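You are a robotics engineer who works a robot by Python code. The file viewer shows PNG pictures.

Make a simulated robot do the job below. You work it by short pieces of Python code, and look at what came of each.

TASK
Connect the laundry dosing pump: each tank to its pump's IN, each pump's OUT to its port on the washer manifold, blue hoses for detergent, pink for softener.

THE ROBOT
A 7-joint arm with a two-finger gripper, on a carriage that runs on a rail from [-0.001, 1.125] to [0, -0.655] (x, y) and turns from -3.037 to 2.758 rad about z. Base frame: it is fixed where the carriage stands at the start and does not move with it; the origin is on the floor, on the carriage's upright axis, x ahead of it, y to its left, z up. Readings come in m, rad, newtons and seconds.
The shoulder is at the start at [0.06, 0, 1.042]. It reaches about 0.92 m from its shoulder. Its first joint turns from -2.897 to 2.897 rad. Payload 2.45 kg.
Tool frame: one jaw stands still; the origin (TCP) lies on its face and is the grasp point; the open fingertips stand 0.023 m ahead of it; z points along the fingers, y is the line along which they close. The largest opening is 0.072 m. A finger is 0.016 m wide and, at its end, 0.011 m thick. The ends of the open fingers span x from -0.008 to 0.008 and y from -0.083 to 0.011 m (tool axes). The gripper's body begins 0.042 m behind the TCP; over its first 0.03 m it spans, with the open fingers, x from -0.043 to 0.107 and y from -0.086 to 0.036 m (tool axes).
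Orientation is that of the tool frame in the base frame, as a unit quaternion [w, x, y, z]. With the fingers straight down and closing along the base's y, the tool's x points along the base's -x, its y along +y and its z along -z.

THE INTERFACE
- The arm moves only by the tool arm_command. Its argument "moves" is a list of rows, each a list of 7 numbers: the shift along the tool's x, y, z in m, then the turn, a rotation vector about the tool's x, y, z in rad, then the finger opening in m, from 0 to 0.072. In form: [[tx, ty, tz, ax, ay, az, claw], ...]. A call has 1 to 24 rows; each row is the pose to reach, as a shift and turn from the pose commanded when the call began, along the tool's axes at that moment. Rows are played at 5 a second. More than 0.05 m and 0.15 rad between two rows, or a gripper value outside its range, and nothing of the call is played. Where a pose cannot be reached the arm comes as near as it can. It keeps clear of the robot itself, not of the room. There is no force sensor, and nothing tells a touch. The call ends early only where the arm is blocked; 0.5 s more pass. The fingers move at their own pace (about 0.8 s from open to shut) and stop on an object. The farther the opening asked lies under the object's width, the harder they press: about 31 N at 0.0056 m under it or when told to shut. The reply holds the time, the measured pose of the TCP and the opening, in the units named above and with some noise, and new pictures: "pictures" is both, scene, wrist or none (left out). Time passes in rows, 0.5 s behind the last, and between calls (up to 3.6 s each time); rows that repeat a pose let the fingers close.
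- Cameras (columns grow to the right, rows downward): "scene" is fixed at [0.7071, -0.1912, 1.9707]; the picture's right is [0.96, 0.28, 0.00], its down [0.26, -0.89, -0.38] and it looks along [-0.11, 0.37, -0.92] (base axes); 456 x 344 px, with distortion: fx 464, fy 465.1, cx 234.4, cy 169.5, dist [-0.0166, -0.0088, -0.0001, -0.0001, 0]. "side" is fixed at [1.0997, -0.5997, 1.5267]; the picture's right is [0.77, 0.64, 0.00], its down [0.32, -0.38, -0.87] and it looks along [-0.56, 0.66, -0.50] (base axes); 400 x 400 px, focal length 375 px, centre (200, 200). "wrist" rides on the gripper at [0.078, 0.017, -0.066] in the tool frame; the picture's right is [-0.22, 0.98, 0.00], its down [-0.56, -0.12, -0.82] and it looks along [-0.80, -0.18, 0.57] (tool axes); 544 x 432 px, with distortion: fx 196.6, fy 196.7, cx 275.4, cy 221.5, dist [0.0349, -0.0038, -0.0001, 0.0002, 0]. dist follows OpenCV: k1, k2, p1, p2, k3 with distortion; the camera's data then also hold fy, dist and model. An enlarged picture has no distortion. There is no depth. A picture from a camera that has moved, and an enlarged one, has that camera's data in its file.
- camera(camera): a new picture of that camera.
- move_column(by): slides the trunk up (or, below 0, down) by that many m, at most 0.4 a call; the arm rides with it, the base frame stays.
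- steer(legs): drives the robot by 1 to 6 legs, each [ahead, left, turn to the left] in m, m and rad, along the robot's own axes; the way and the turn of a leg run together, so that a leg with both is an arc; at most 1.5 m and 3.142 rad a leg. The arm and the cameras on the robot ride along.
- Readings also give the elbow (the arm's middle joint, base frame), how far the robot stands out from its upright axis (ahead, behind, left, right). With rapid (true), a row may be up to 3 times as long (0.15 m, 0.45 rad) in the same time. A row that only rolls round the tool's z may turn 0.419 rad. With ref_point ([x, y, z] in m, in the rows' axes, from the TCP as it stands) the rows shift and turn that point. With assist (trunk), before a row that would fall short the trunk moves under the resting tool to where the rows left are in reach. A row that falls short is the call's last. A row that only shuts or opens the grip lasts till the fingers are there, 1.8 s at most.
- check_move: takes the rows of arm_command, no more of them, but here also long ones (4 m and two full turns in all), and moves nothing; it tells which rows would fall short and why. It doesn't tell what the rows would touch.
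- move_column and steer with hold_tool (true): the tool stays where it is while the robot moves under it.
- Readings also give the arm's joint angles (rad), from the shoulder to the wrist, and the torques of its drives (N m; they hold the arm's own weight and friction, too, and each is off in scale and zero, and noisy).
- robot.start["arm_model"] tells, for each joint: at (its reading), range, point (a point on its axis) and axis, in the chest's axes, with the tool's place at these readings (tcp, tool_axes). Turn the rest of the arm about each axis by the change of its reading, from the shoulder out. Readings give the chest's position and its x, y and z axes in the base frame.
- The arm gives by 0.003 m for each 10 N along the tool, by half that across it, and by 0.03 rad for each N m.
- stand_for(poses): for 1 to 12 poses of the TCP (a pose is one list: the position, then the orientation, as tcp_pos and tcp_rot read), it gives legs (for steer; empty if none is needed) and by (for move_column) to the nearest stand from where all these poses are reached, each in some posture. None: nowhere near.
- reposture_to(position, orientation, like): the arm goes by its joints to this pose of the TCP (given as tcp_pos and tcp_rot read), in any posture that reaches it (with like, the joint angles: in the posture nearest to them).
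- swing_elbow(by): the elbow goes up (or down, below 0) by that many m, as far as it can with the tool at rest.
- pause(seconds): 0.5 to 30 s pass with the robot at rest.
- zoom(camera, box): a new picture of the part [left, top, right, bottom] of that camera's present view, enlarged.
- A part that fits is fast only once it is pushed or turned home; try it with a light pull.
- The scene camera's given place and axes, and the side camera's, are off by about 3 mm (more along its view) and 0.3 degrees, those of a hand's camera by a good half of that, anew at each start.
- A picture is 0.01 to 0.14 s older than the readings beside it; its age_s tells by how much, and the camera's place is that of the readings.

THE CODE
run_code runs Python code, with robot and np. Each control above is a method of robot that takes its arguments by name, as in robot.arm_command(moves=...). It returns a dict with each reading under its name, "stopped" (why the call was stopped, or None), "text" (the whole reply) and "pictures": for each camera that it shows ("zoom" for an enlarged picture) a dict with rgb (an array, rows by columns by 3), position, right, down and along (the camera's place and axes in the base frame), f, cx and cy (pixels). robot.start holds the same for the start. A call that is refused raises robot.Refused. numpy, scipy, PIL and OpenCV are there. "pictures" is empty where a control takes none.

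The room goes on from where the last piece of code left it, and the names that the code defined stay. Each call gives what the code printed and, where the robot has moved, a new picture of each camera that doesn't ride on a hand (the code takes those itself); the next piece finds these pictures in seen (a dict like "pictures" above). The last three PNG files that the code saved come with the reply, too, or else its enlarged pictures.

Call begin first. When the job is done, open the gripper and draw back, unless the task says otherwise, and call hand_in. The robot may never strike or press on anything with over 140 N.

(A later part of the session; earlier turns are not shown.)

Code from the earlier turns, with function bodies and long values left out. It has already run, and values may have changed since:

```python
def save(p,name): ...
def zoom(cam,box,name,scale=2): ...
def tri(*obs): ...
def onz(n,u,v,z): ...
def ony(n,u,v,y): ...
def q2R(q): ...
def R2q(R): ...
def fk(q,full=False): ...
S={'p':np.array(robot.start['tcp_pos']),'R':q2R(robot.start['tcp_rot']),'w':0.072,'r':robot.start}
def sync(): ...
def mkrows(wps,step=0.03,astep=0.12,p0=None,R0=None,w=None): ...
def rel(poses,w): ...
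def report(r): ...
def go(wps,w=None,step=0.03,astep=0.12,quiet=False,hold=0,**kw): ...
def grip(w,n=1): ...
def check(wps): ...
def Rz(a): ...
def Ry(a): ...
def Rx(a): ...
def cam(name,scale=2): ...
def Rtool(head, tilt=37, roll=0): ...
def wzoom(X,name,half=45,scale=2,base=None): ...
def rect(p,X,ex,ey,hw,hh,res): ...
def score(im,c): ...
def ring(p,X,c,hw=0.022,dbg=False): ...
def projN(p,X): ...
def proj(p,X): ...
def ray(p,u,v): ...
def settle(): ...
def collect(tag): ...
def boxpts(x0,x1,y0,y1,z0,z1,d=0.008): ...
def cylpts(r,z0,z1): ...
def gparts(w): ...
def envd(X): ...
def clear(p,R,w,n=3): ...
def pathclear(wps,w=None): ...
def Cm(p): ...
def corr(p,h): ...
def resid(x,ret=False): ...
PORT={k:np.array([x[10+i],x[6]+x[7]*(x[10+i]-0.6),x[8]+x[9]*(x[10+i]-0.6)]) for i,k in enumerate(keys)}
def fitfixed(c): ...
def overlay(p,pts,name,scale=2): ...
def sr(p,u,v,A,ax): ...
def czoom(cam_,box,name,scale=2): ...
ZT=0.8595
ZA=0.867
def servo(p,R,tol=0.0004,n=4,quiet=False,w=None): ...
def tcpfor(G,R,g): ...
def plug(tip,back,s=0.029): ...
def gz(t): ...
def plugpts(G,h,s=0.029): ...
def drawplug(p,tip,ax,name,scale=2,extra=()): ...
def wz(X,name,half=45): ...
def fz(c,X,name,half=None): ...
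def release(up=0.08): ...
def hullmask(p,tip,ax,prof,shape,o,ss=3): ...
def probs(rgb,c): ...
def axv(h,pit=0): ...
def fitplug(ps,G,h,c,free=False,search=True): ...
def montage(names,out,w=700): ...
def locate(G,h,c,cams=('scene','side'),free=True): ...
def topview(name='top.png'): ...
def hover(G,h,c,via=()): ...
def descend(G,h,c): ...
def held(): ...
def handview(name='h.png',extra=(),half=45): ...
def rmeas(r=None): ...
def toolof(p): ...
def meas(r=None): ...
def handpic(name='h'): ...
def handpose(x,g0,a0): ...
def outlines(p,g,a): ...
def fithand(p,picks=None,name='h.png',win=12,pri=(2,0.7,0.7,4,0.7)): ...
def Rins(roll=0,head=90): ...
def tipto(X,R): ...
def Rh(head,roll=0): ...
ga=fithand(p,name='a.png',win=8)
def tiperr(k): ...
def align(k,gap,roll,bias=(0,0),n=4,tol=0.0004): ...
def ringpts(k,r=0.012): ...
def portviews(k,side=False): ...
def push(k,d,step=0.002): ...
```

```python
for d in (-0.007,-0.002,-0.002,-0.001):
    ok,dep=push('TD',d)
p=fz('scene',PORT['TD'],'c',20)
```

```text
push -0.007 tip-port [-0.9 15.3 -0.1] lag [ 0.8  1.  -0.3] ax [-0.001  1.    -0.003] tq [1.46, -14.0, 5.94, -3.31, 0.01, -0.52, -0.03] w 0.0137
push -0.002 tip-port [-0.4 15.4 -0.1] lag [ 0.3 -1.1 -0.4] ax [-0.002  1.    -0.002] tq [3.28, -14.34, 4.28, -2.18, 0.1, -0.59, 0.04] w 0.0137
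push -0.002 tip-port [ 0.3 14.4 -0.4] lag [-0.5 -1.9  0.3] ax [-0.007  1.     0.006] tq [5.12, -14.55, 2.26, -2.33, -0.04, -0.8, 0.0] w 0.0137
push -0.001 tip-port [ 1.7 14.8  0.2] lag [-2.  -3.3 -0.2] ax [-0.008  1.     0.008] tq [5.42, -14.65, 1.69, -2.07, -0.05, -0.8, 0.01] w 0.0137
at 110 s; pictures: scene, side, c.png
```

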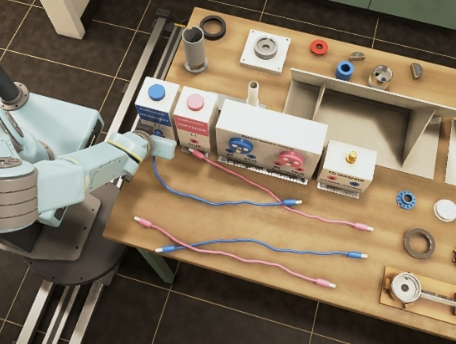

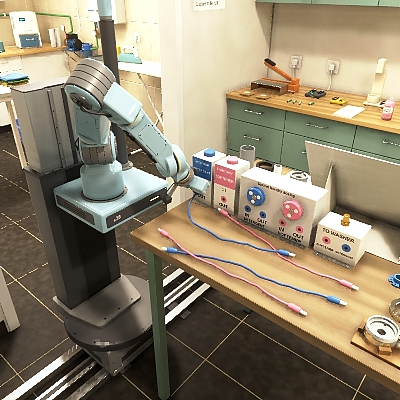

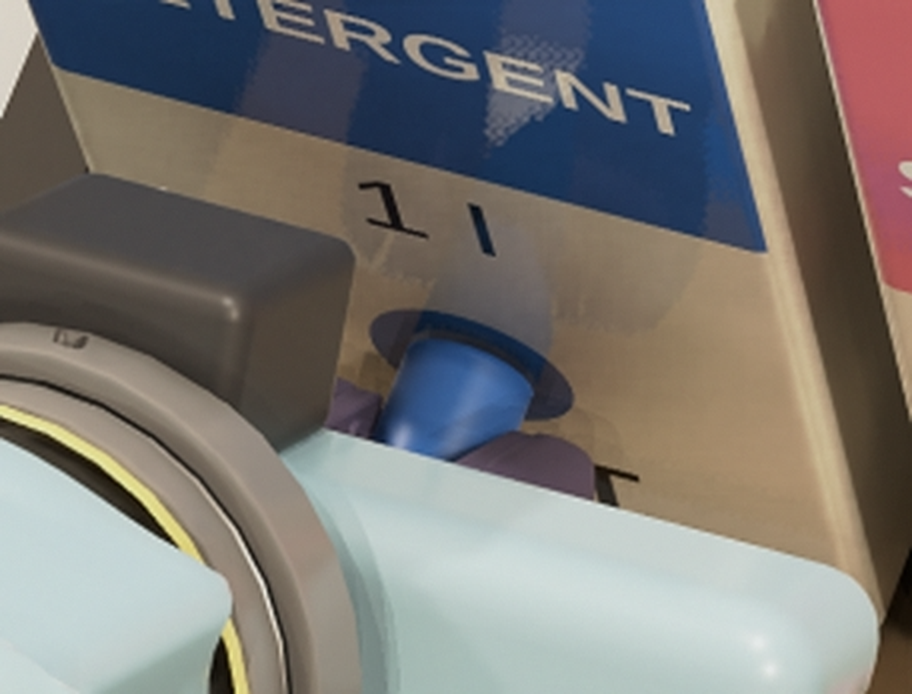

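```python
push('TD',0.010);push('TD',-0.005)
def letgo():
    grip(0.026)
    R=S['R'];p=S['p']+R[:,1]*0.004
    go([(p,R),(p-R[:,2]*0.03,R)],step=0.008,quiet=True)
    return go([(p-R[:,2]*0.03+[0,-0.03,0.05],R)])
letgo()
wps=[([0.40,0.08,1.05],Rtool(90,15)),([0.36,0.0,1.1],Rtool(90,0))];go(wps)
p=fz('side',PORT['TD'],'b');topview()
```

```text
push 0.01 tip-port [ 0.8 14.   0. ] lag [-0.8  7.2 -0.7] ax [-0.     1.    -0.007] tq [-1.32, -13.83, 8.53, -4.03, 0.12, -0.42, 0.0] w 0.0137
push -0.005 tip-port [-0.3 15.3  1.5] lag [ 0.2  1.1 -2. ] ax [-0.003  1.    -0.002] tq [1.0, -13.74, 5.7, -3.33, 0.1, -0.38, -0.02] w 0.0137
width 0.0257 None
t 115.5 tcp [0.3654 0.2053 1.001 ] err mm [ 2.1001 -1.3021  2.3376] rot [-0.003  0.002  0.002] w 0.0257 q [1.0, 0.543, 1.215, 2.475, 0.295, 0.443, -1.913] stop None
t 117.7 tcp [ 0.3626 -0.0014  1.1006] err mm [ 2.6 -1.4  0.6] rot [ 0.001  0.004 -0.001] w 0.0257 q [1.213, 0.005, 0.888, 2.218, -0.298, 1.079, -2.18] stop None
at 118 s; pictures: scene, side, b.png, top.png
```

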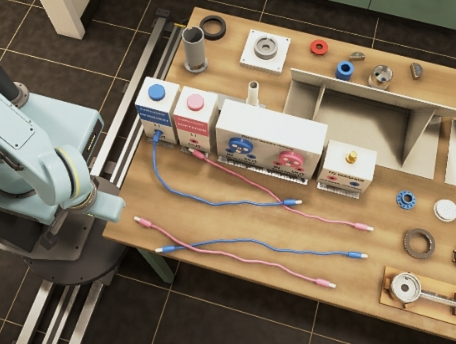

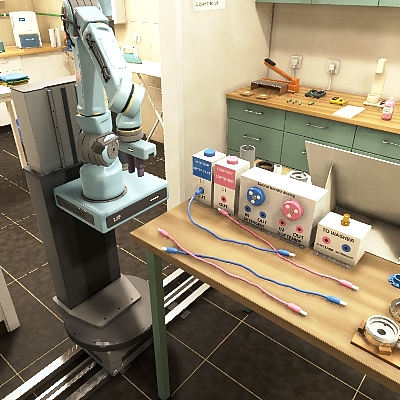

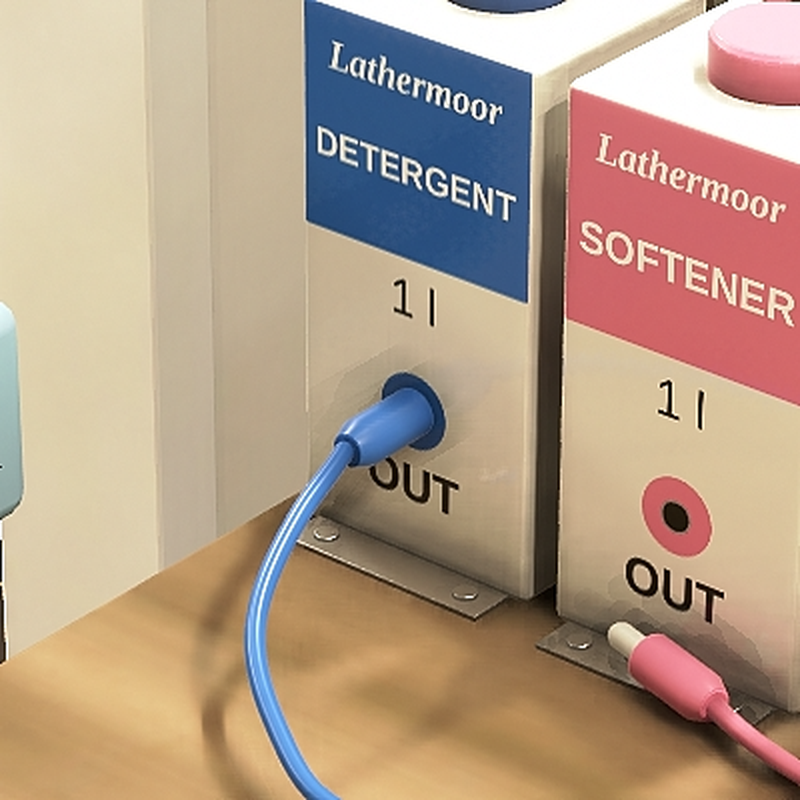

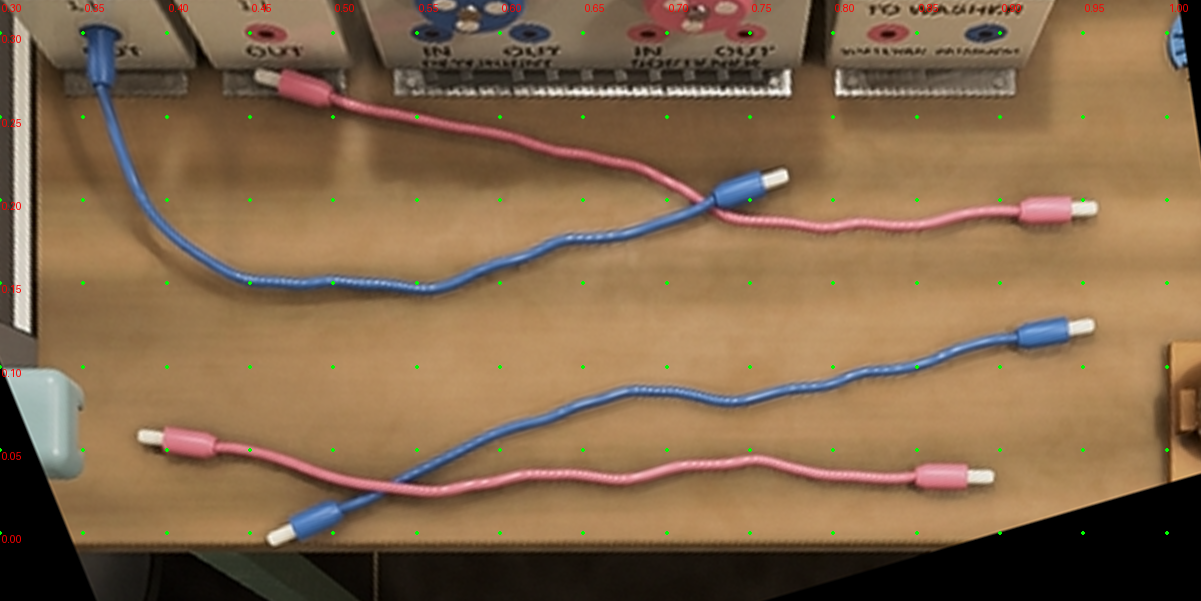

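```python
Rk=Rtool(90,35)
def rake(x,y,z=0.002,R=None):
    R=Rk if R is None else R
    return (tcpfor([x,y,ZT+z],R,[0.008,0,0.023]),R)
wps=[([0.5,0.12,1.0],Rk),rake(0.543,0.22,0.04),rake(0.543,0.259,0.02)]
print(pathclear(wps,0.0),clear(*rake(0.543,0.259),0.0,6));check(wps+[rake(0.543,0.259)])
go(wps,w=0.0,step=0.02)
tp,tR=meas();print(tp+tR@[0.008,0,0.023])
p=fz('side',[0.53,0.26,0.87],'b');p=wz([0.543,0.259,0.865],'a',70)
```

```text
(1.8, 'motor', 'rb') [(1.8, 'motor', 'rb'), (2.0, 'ffix', 'table'), (2.0, 'fmov', 'table'), (7.9, 'ffix', 'pump'), (7.9, 'fmov', 'pump'), (17.0, 'body', 'rb')]
every row is in reach
t 122.4 tcp [0.5431 0.2528 0.9028] err mm [ 0.1     0.439  -0.1291] rot [-0.002  0.003 -0.   ] w 0.0 q [0.454, 0.902, 0.796, 1.92, -0.108, 0.504, -1.62] stop None
[0.5446 0.2607 0.8786]
at 122 s; pictures: scene, side, b.png, a.png
```

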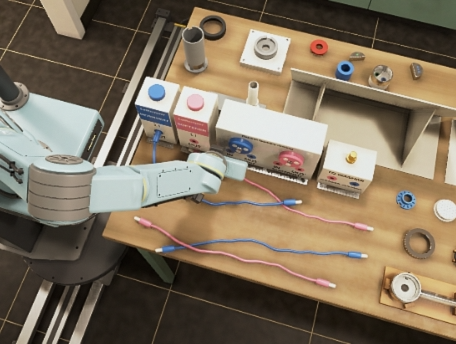

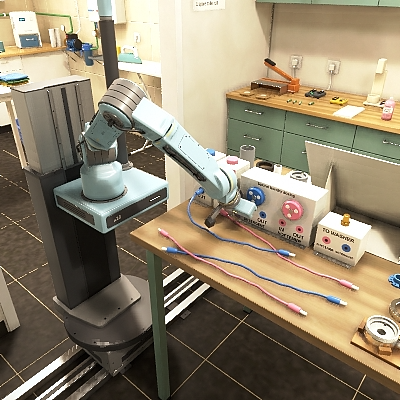

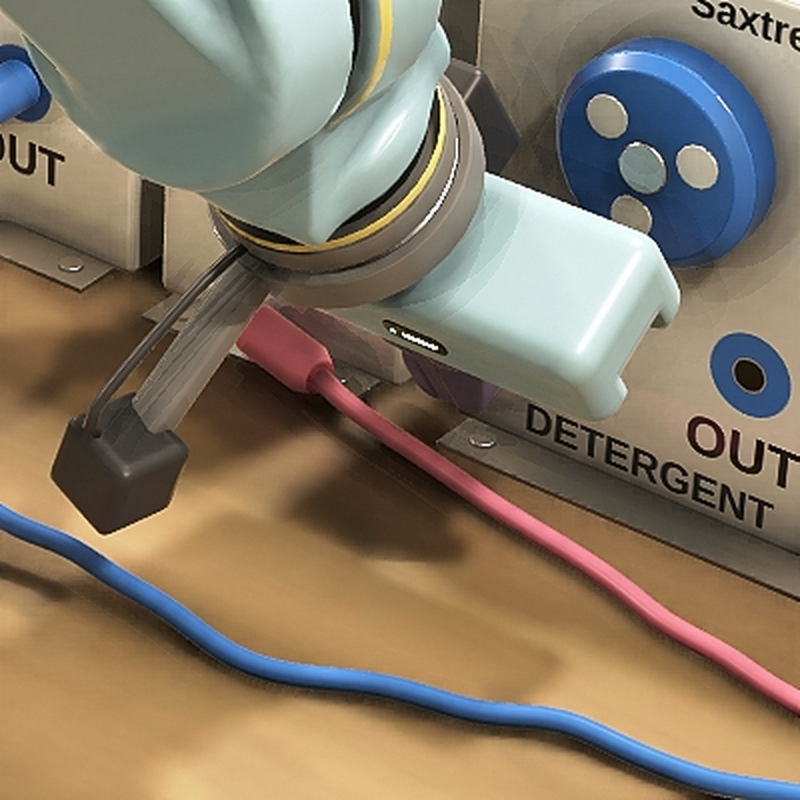

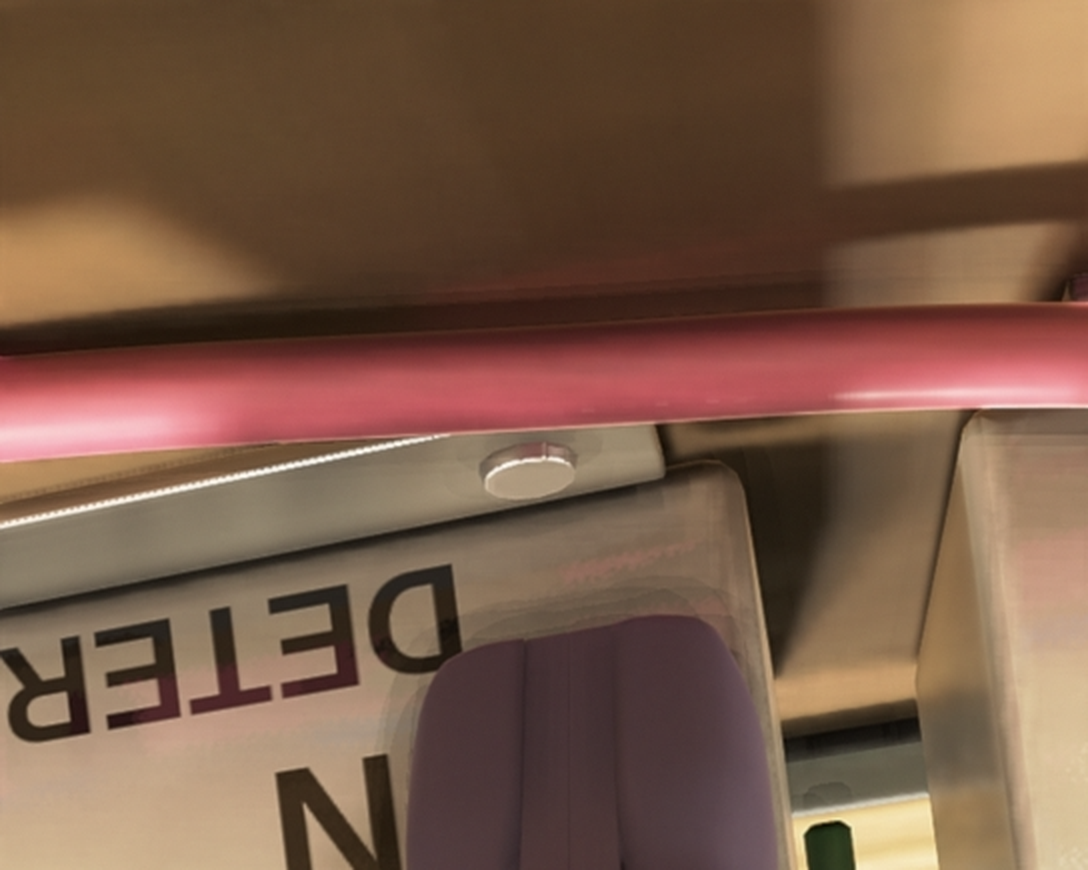

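```python
_gp=gparts
def gparts(w):
    d=_gp(w);d['motor']=boxpts(-.043,-.02,-.018,.018,-.085,-.046);return d
go([rake(0.543,0.259,0.0025)],step=0.006)
go([rake(0.543,0.215,0.002)],step=0.006)
p=fz('side',[0.52,0.22,0.87],'a',60)
go([rake(0.543,0.19,0.002)],step=0.006)
go([rake(0.543,0.195,0.02),rake(0.543,0.19,0.08),([0.40,0.08,1.05],Rtool(90,15)),([0.36,0.0,1.1],Rtool(90,0))],step=0.02)
topview()
```

```text
t 123.5 tcp [0.5434 0.2493 0.8864] err mm [ 0.4    -3.061   0.9709] rot [-0.002  0.003 -0.   ] w 0.0 q [0.449, 0.937, 0.782, 1.918, -0.115, 0.473, -1.623] stop None
t 125.3 tcp [0.5439 0.2072 0.8842] err mm [ 0.9    -1.161  -0.7291] rot [-0.002  0.003 -0.   ] w 0.0 q [0.548, 0.942, 0.796, 1.932, -0.152, 0.52, -1.688] stop None
t 126.8 tcp [0.5449 0.1826 0.8841] err mm [ 1.9    -0.761  -0.8291] rot [-0.002  0.003 -0.   ] w 0.0 q [0.602, 0.946, 0.801, 1.925, -0.175, 0.56, -1.731] stop None
t 131.6 tcp [ 0.3615 -0.0011  1.1   ] err mm [ 1.5 -1.1  0. ] rot [-0.003  0.    -0.003] w 0.0 q [1.222, -0.002, 0.892, 2.224, -0.288, 1.075, -2.189] stop None
at 132 s; pictures: scene, side, a.png, top.png
```

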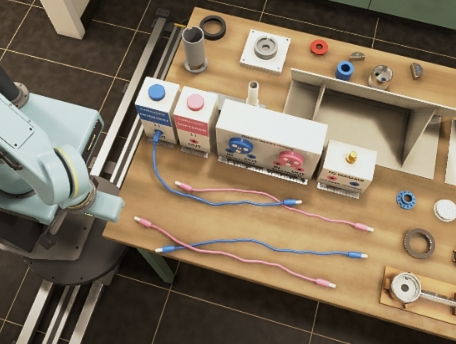

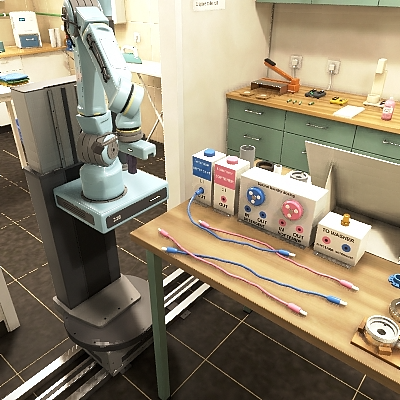

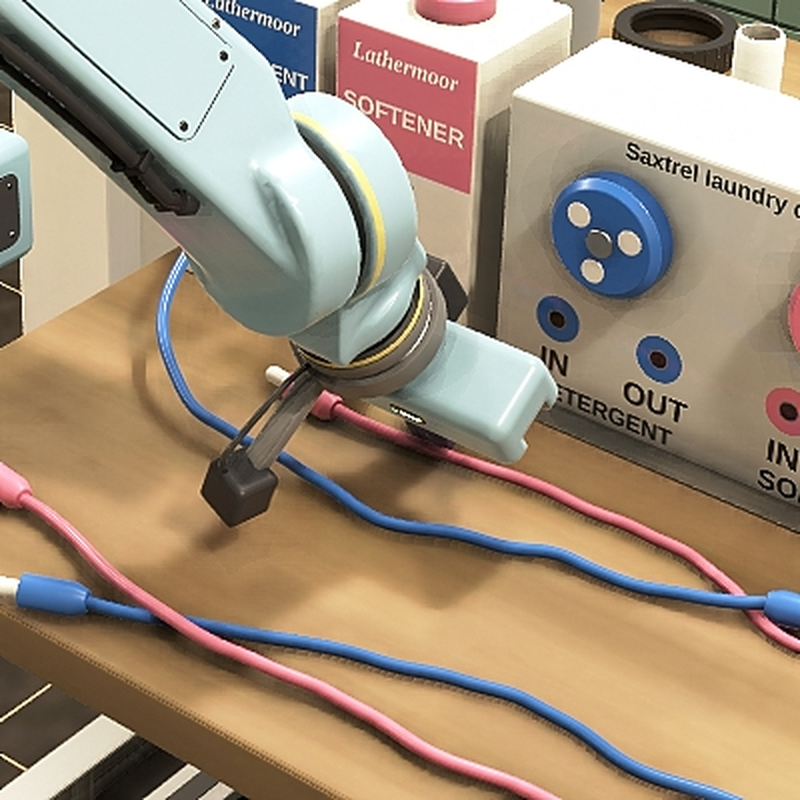

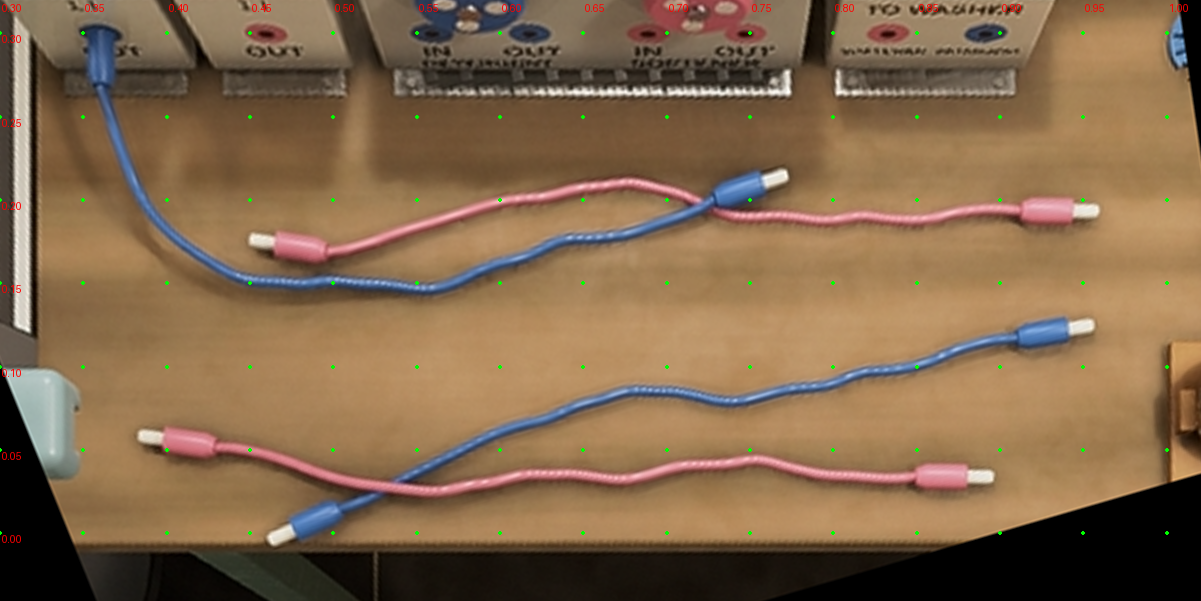

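```python
def hosepose(x,y,head,z=0.001,gap=0.006,tilt=0):
    R=Rtool(head,tilt);return (tcpfor([x,y,ZT+z],R,[0.008 if tilt>0 else 0,-gap,0.023]),R)
wps=[([0.5,0.1,1.02],Rtool(45,0)),hosepose(0.652,0.1785,6,0.08),hosepose(0.652,0.1785,6,0.02)]
print(pathclear(wps,0.018));check(wps)
go(wps,w=0.018)
tp,tR=meas();print(tp+tR@[0,-0.006,0.023])
p=wz([0.652,0.1785,0.8625],'a',60);overlay(p,[np.array([0.652+d,0.1785+d*0.1,0.8625]) for d in(-0.01,0,0.01)],'a.png')
```

```text
(20.0, 'ffix', 'table')
every row is in reach
t 135.3 tcp [0.652  0.1824 0.9014] err mm [ 0.6272 -2.0671 -1.1   ] rot [-0.     0.004  0.001] w 0.0177 q [0.098, 0.906, 0.4, 1.449, -0.684, 1.023, 0.049] stop None
[0.6521 0.1766 0.8777]
at 135 s; pictures: scene, side, a.png
```

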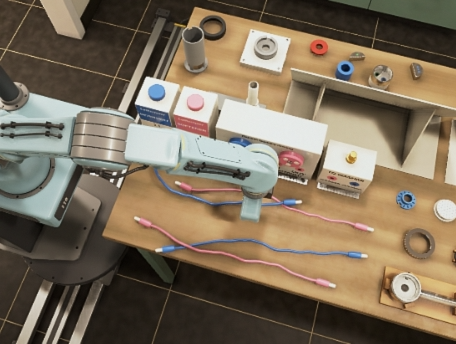

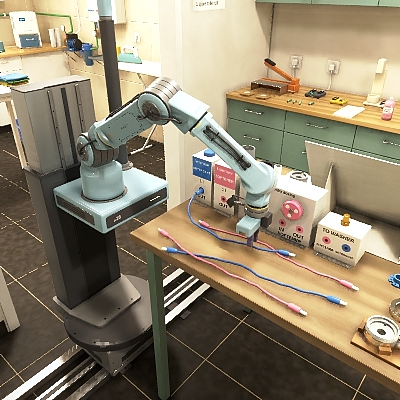

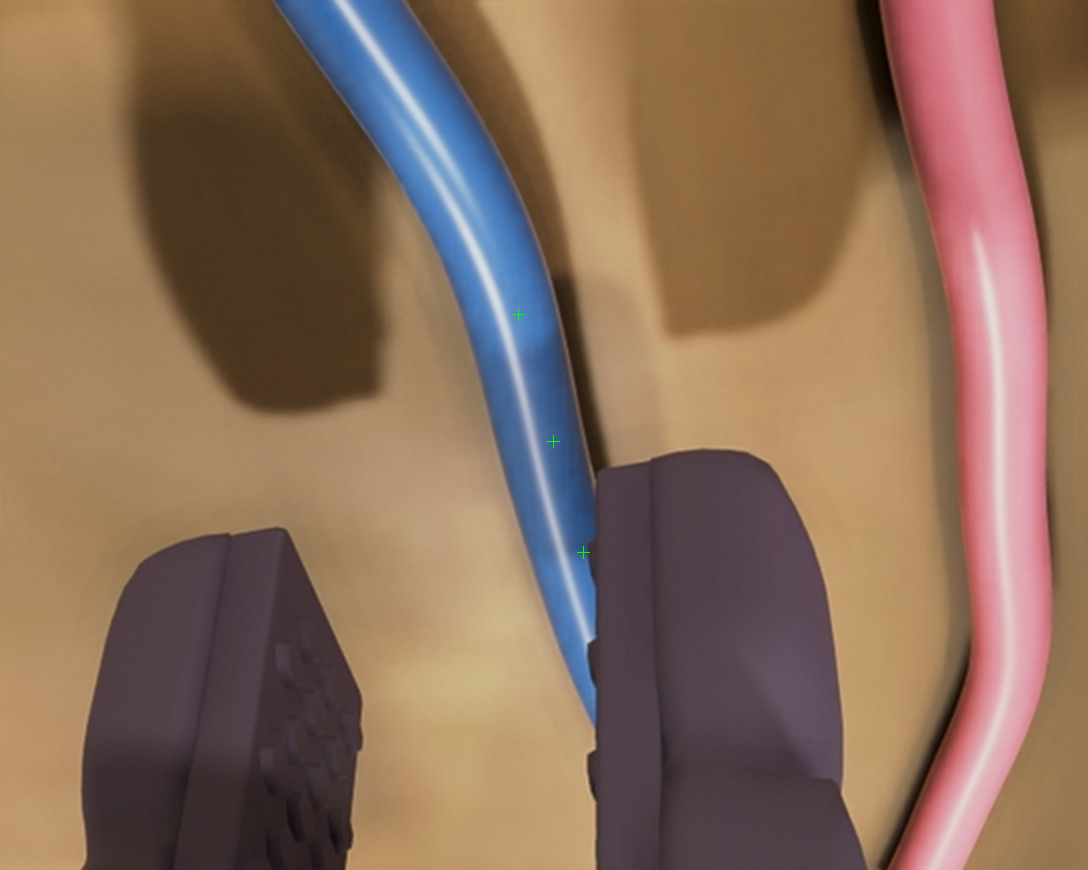

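```python
go([hosepose(0.652,0.179,6,0.0012)],step=0.006,hold=1)
tp,tR=meas();print(tp+tR@[0,-0.006,0.023])
w=grip(0.002,2)
if w>0.0035:
    go([hosepose(0.652,0.179,6,0.04),hosepose(0.635,0.132,0,0.04)],step=0.01)
    p=fz('side',[0.68,0.15,0.88],'a',70)
    go([hosepose(0.635,0.132,0,0.002)],step=0.008)
    grip(0.018);go([hosepose(0.635,0.134,0,0.002),hosepose(0.635,0.134,0,0.02)],step=0.01,quiet=True)
    go([hosepose(0.635,0.134,0,0.08),([0.5,0.06,1.05],Rtool(45,0)),([0.36,0.0,1.1],Rtool(90,0))])
topview()
```

```text
t 136.4 tcp [0.6525 0.1835 0.8829] err mm [ 1.1272 -1.4671 -0.8   ] rot [-0.     0.004  0.001] w 0.0177 q [0.089, 0.934, 0.389, 1.45, -0.684, 0.986, 0.07] stop None
[0.6543 0.1788 0.861 ]
width 0.006 None
t 140.0 tcp [0.636  0.1374 0.9222] err mm [ 1.  -0.6 -0.3] rot [ 0.     0.002 -0.002] w 0.006 q [0.185, 0.829, 0.4, 1.539, -0.656, 1.0, 0.091] stop None
t 141.4 tcp [0.6344 0.1371 0.885 ] err mm [-0.6 -0.9  0.5] rot [-0.     0.004 -0.002] w 0.006 q [0.171, 0.885, 0.377, 1.552, -0.656, 0.918, 0.134] stop None
width 0.0174 None
t 146.9 tcp [ 0.3613 -0.0006  1.101 ] err mm [ 1.3 -0.6  1. ] rot [-0.004  0.001  0.003] w 0.0174 q [1.213, -0.003, 0.885, 2.227, -0.29, 1.072, -2.189] stop None
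at 147 s; pictures: scene, side, a.png, top.png
```

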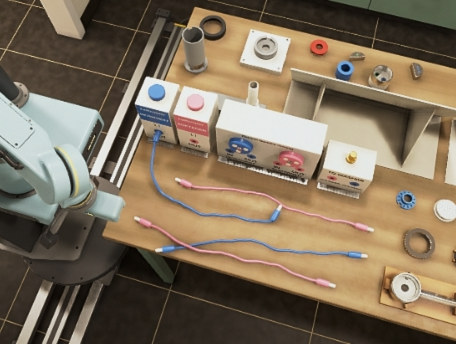

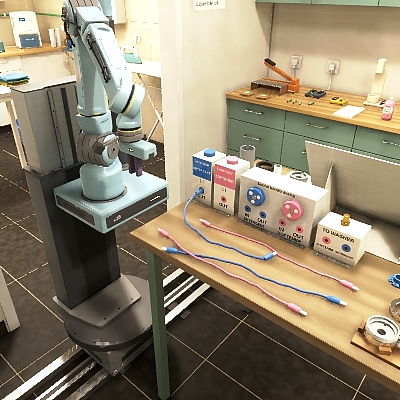

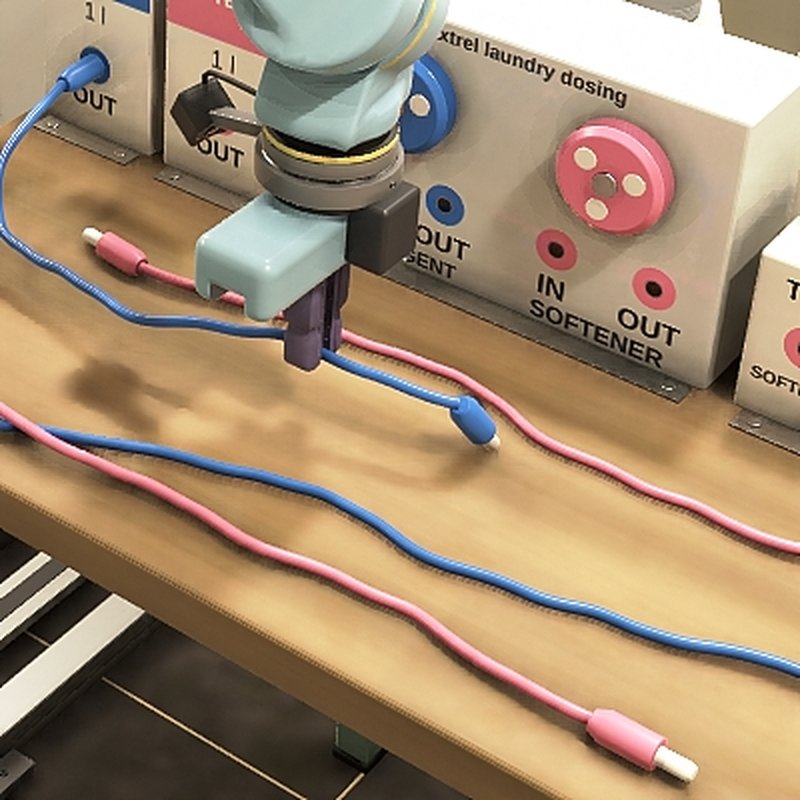

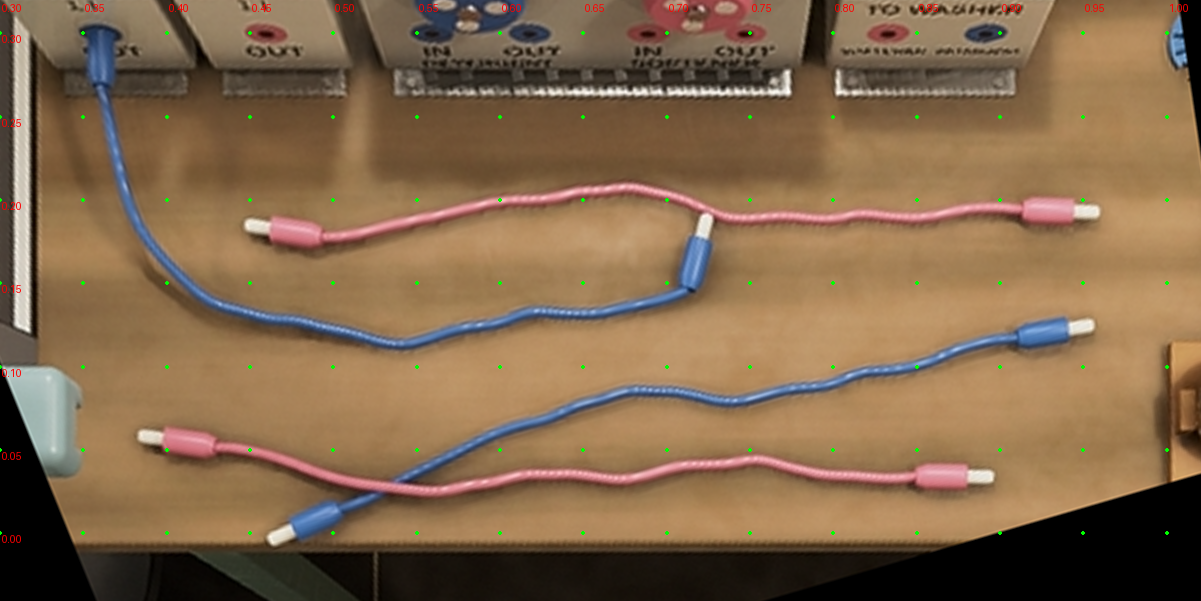

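```python
G,h=locate([0.479,0.18,ZA],171,'p')
o=hover(G,h,'p',via=[([0.45,0.08,1.02],Rtool(120,25))])
```

```text
plug [0.4765 0.1801 0.8666] head 171.1 pitch 0.5 score 465
clear (16.1, 'ffix', 'table') [(10.1, 'cam', 'table'), (31.3, 'body', 'rb'), (36.2, 'body', 'tank')]
every row is in reach
t 150.6 tcp [0.4902 0.1668 0.9141] err mm [ 1.6851 -1.3306  0.5862] rot [-0.003  0.003  0.001] w 0.0284 q [0.459, 1.031, 0.894, 1.688, -0.922, 1.665, -2.889] stop None
plug [0.4787 0.1799 0.867 ] head 170.6 pitch 0 score 324
at 151 s; pictures: scene, side, loc.png, a.png
```

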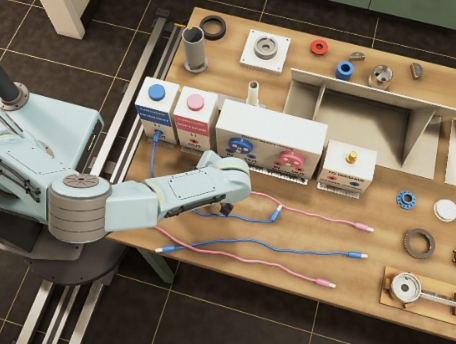

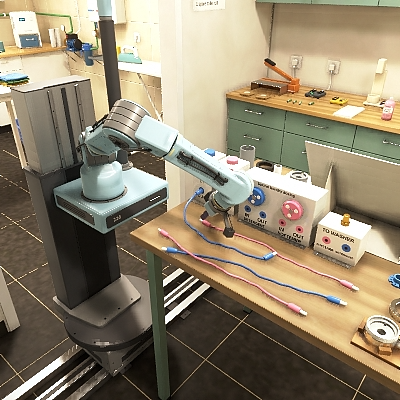

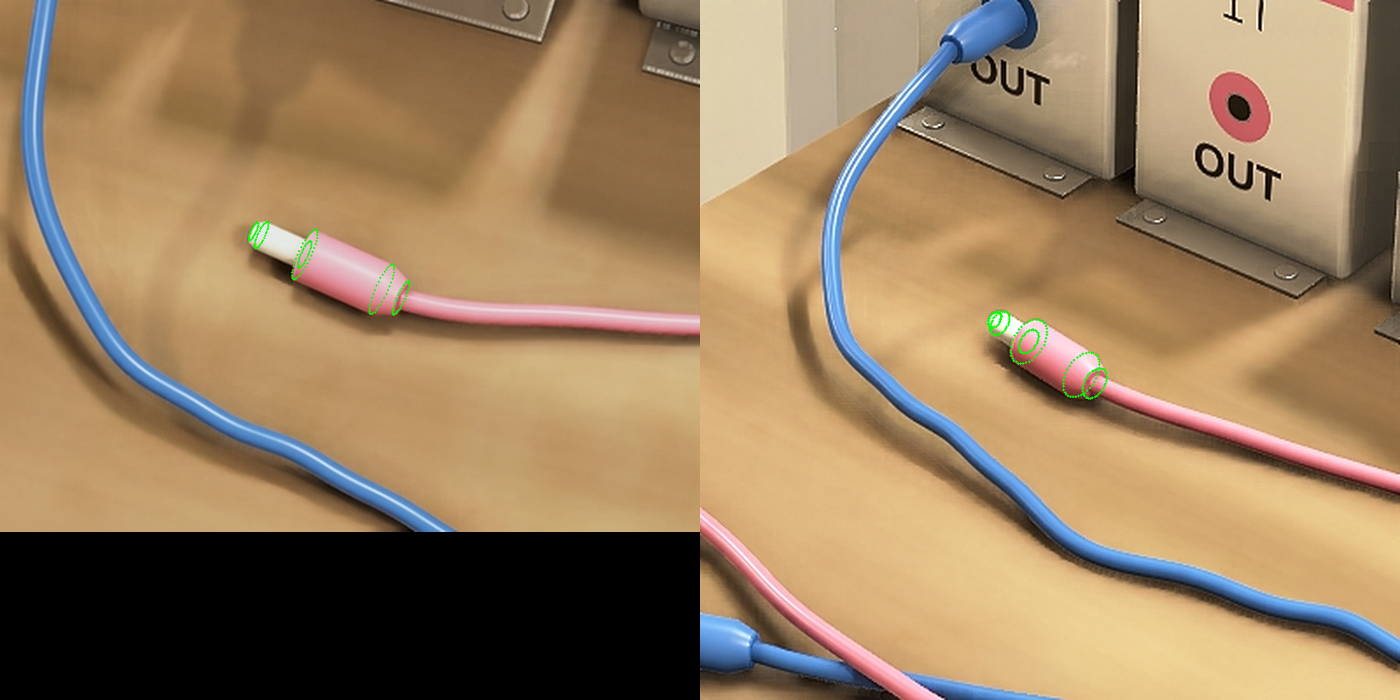

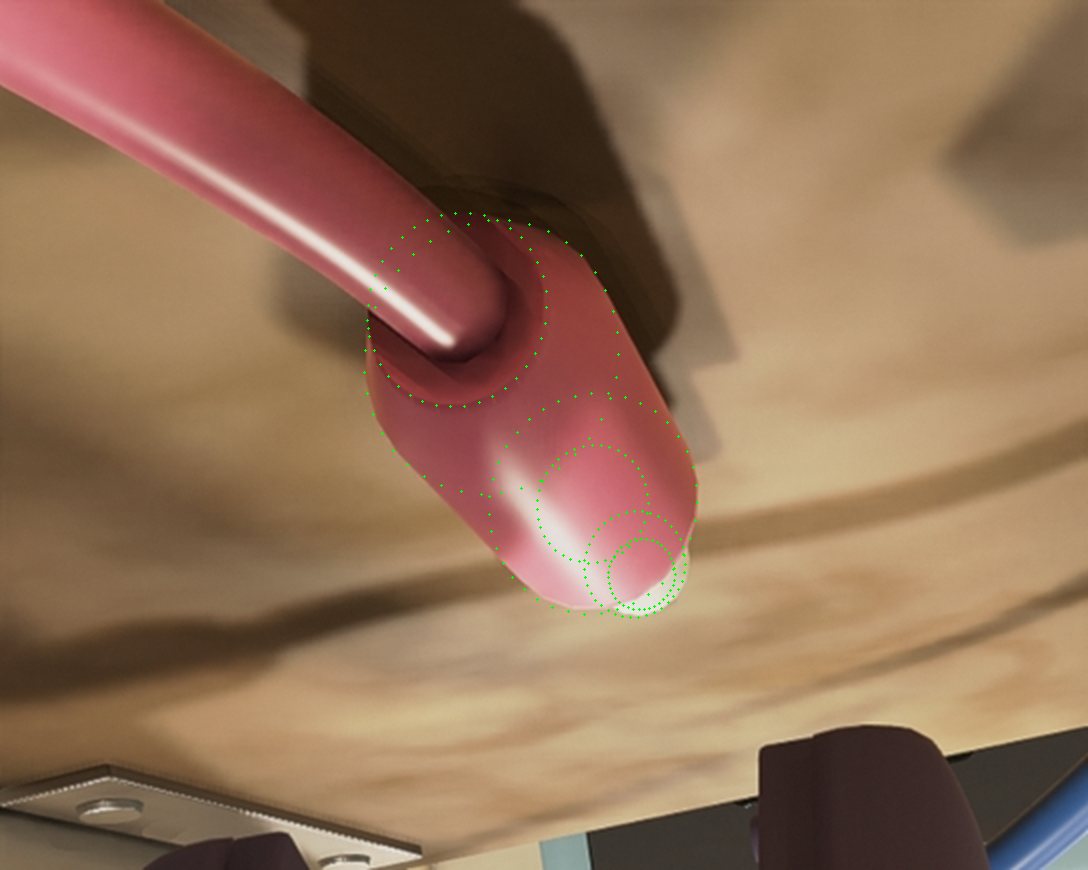

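```python
def pick(G,h,c):
    if not descend(G,h,c):print('GRIP FAILED');return False
    go([(S['p']+[0,0,0.045],S['R'])],step=0.012);settle()
    p=handpic('a');S['g'],S['a']=fithand(p,name='a.png',win=16);return True
pick(G,h,'p')
```

```text
t 153.7 tcp [0.4866 0.171  0.8834] err mm [ 0.6907 -1.1553 -0.8093] rot [-0.002  0.002  0.004] w 0.0284 q [0.449, 1.079, 0.876, 1.705, -0.923, 1.588, -2.847] stop None
servo err mm [ 1.027   1.0929 -0.4601] rot [ 0.001 -0.001  0.001] cmd-off [-1.7  0.   0.4] q [0.447, 1.08, 0.873, 1.696, -0.925, 1.593, -2.854]
at [ 1.027   1.0929 -0.4601]
width 0.0134 None
in hand [-0.0002 -0.007   0.0224] 38.94118121796488
t 156.7 tcp [0.4881 0.1695 0.9277] err mm [ 0.0573 -0.7235 -0.7268] rot [-0.001  0.     0.007] w 0.0134 q [0.464, 1.002, 0.904, 1.693, -0.904, 1.679, -2.901] stop None
hand fit (up,fwd,lat mm; pitch,yaw deg) [ 1.03 -1.5   0.14  1.13  0.21] n 68 med 0.48 g [ 0.0003 -0.0069  0.0207] tilt 37.8 tip [-0.0226 -0.0068  0.0385]
at 157 s; pictures: scene, side, a.png
```

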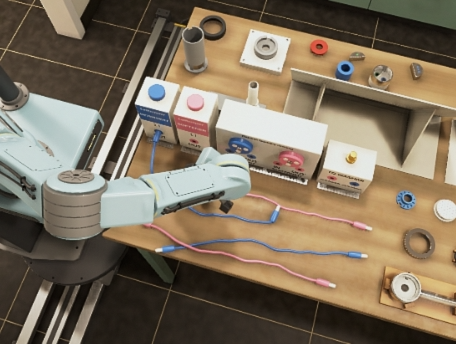

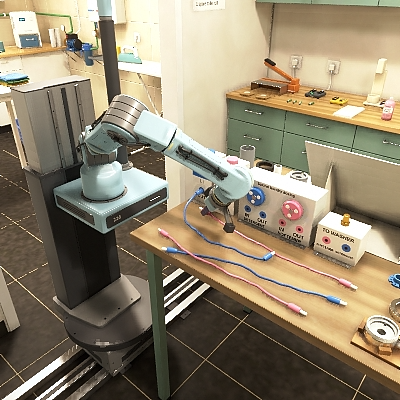

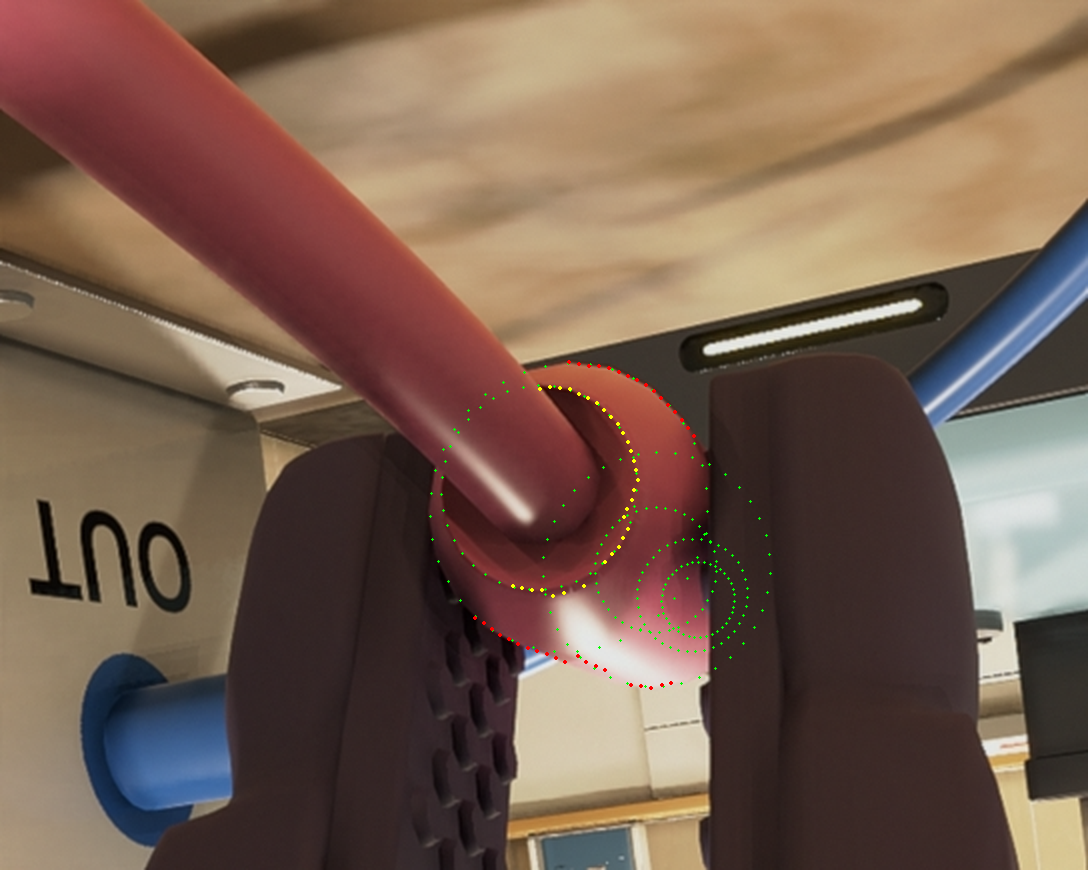

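```python
def carry(k,via,roll=0):
    R=Rins(roll)
    wps=[(tipto(X,Rh(hh,rr)),Rh(hh,rr)) for X,hh,rr in via]+[(tipto(PORT[k]-[0,0.02,0],R),R)]
    c=pathclear(wps,0.014);print('clear',c,clear(tipto(PORT[k]+[0,0.016,0],R),R,0.014,5))
    r=check(wps+[(tipto(PORT[k]+[0,0.025,0],R),R)])
    if c[0]<8 or 'every row' not in r['text']:print('NOT MOVED');return False
    if not go(wps,step=0.012,astep=0.07):return False
    settle();p=handpic('a');S['g'],S['a']=fithand(p,name='a.png',win=8)
    align(k,0.005,roll);portviews(k);return True
carry('TS',[([0.46,0.22,0.915],130,0)])
```

```text
clear (27.5, 'body', 'rb') [(5.0, 'ffix', 'tank'), (5.1, 'fmov', 'tank'), (19.6, 'motor', 'tank'), (27.7, 'body', 'rb'), (33.7, 'body', 'tank')]
every row is in reach
t 162.6 tcp [0.4648 0.2177 0.925 ] err mm [ 2.1157 -0.8663 -0.8001] rot [-0.     0.002 -0.002] w 0.0134 q [0.693, 0.829, 0.949, 2.203, -0.049, 0.387, -1.66] stop None
hand fit (up,fwd,lat mm; pitch,yaw deg) [ 0.22 -0.81  0.16 -0.18 -0.39] n 75 med 0.47 g [ 0.0008 -0.0067  0.02  ] tilt 38.0 tip [-0.0221 -0.0068  0.0379]
tip-port mm [-0.09 -5.62  0.03] axis [-0.     1.    -0.005] q [0.651, 0.826, 0.948, 2.204, -0.037, 0.365, -1.634]
at 164 s; pictures: scene, side, a.png, c.png
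```

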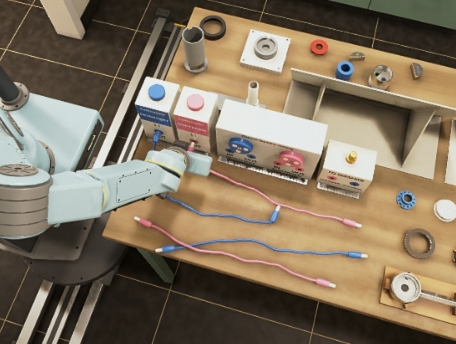

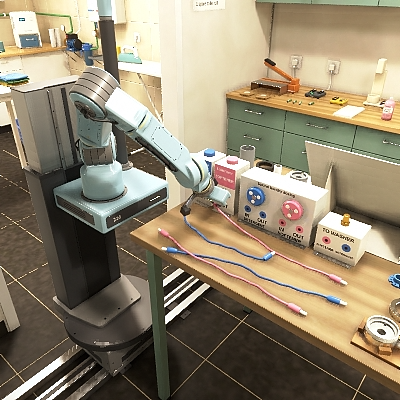

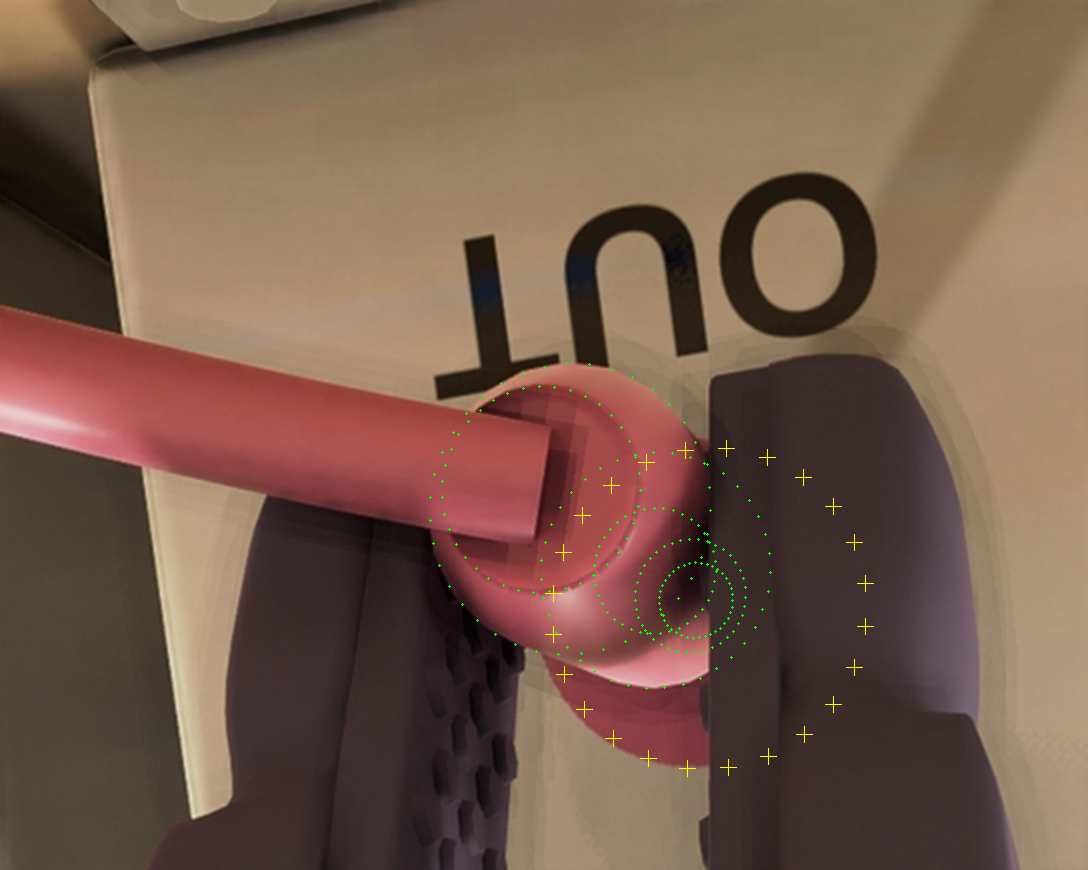

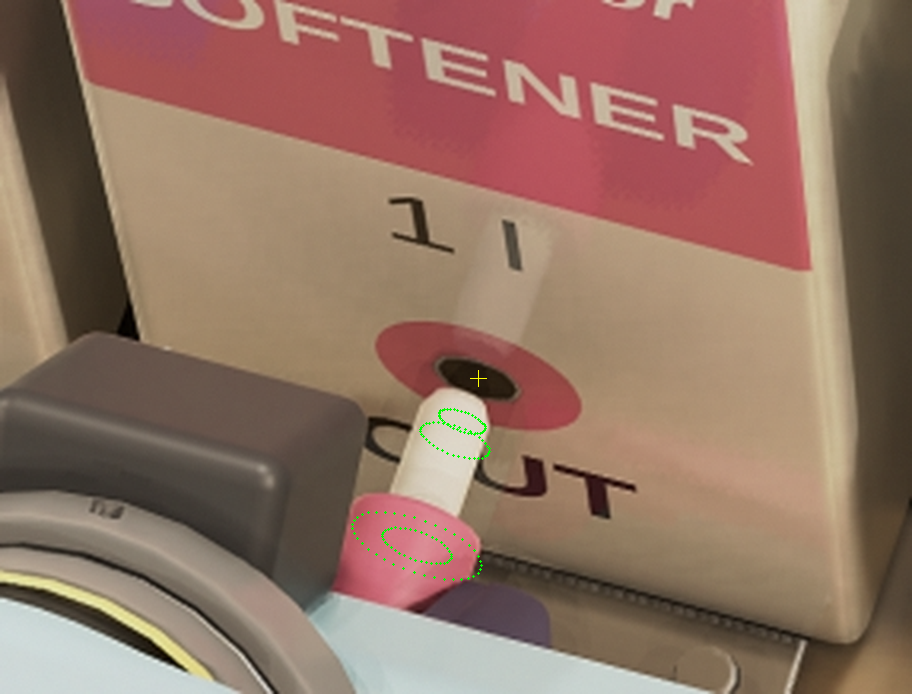

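```python
S['g']=S['g']-S['a']*0.0021
def lag():return (S['p']-meas()[0])
def insert(k,dx=0,dz=0,over=0.0075):
    tip,ax=held();d0=(tip-PORT[k])[1];y0=S['p'][1]-d0   # commanded y at depth 0
    if dx or dz:go([(S['p']+[dx*1e-3,0,dz*1e-3],S['R'])],quiet=True)
    for tgt in (0.001,0.005,0.009,0.013,0.017,0.020,0.016+over):
        ok,dep=push(k,round(y0+tgt-S['p'][1],4))
        if not ok or (tgt<0.015 and tgt-dep>0.0055):print('JAM?');return False
    S['y0']=y0;return True
def pulltest(k,back=0.004,over=0.006):
    y0=S['y0'];fz('scene',PORT[k],'t0',14)
    push(k,round(y0+0.016-back-S['p'][1],4));fz('scene',PORT[k],'t1',14)
    push(k,round(y0+0.016+over-S['p'][1],4));push(k,round(y0+0.0165-S['p'][1],4))
    montage(['t0.png','t1.png'],'pull.png')
if insert('TS',dx=0.6):pulltest('TS');portviews('TS')
```

```text
push 0.0045 tip-port [-1.   2.3  0.4] lag [ 0.   0.  -0.4] ax [-0.     1.    -0.005] tq [1.76, -17.21, 6.42, -2.78, 0.23, -0.21, -0.09] w 0.0134
push 0.004 tip-port [-1.   4.9  0.8] lag [ 0.2  1.4 -0.8] ax [ 0.002  1.    -0.005] tq [0.71, -17.46, 7.04, -1.92, 0.29, 0.01, -0.09] w 0.0134
push 0.004 tip-port [ 0.8 10.2  0.3] lag [-1.7  0.  -0.4] ax [ 0.001  1.    -0.006] tq [-0.09, -16.45, 7.53, -2.48, 0.36, -0.13, -0.04] w 0.0134
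push 0.004 tip-port [ 0.2 10.9  0.2] lag [-0.9  3.3 -0.3] ax [ 0.006  1.    -0.006] tq [-1.54, -17.06, 8.89, -1.74, 0.46, 0.15, -0.11] w 0.0134
push 0.004 tip-port [ 0.3 14.  -0.6] lag [-1.1  4.2  0.4] ax [ 0.005  1.    -0.009] tq [-2.9, -16.66, 10.26, -2.4, 0.62, -0.14, -0.12] w 0.0134
push 0.003 tip-port [ 0.3 16.6 -0.1] lag [-1.1  4.5 -0.1] ax [ 0.005  1.    -0.01 ] tq [-3.2, -16.52, 10.43, -2.41, 0.54, 0.0, -0.18] w 0.0134
push 0.0035 tip-port [-0.1 18.8 -0.2] lag [-0.8  5.8 -0.1] ax [ 0.005  1.    -0.012] tq [-6.09, -16.53, 13.12, -1.81, 0.93, 0.01, -0.12] w 0.0134
push -0.0115 tip-port [-0.5 17.8  1.3] lag [-0.3 -4.4 -1. ] ax [0.002 1.    0.002] tq [4.95, -18.51, 4.68, -1.36, -0.04, 0.36, -0.09] w 0.0134
push 0.01 tip-port [ 0.4 17.   0.6] lag [-1.   6.2 -0.7] ax [ 0.009  1.    -0.006] tq [-3.91, -16.64, 11.42, -2.39, 0.74, -0.08, -0.12] w 0.0134
push -0.0055 tip-port [-0.8 16.8  0.7] lag [-0.   1.1 -0.5] ax [ 0.003  1.    -0.001] tq [0.53, -16.17, 6.98, -1.89, 0.16, -0.18, -0.14] w 0.0134
at 174 s; pictures: scene, side, pull.png, a.png, c.png
```

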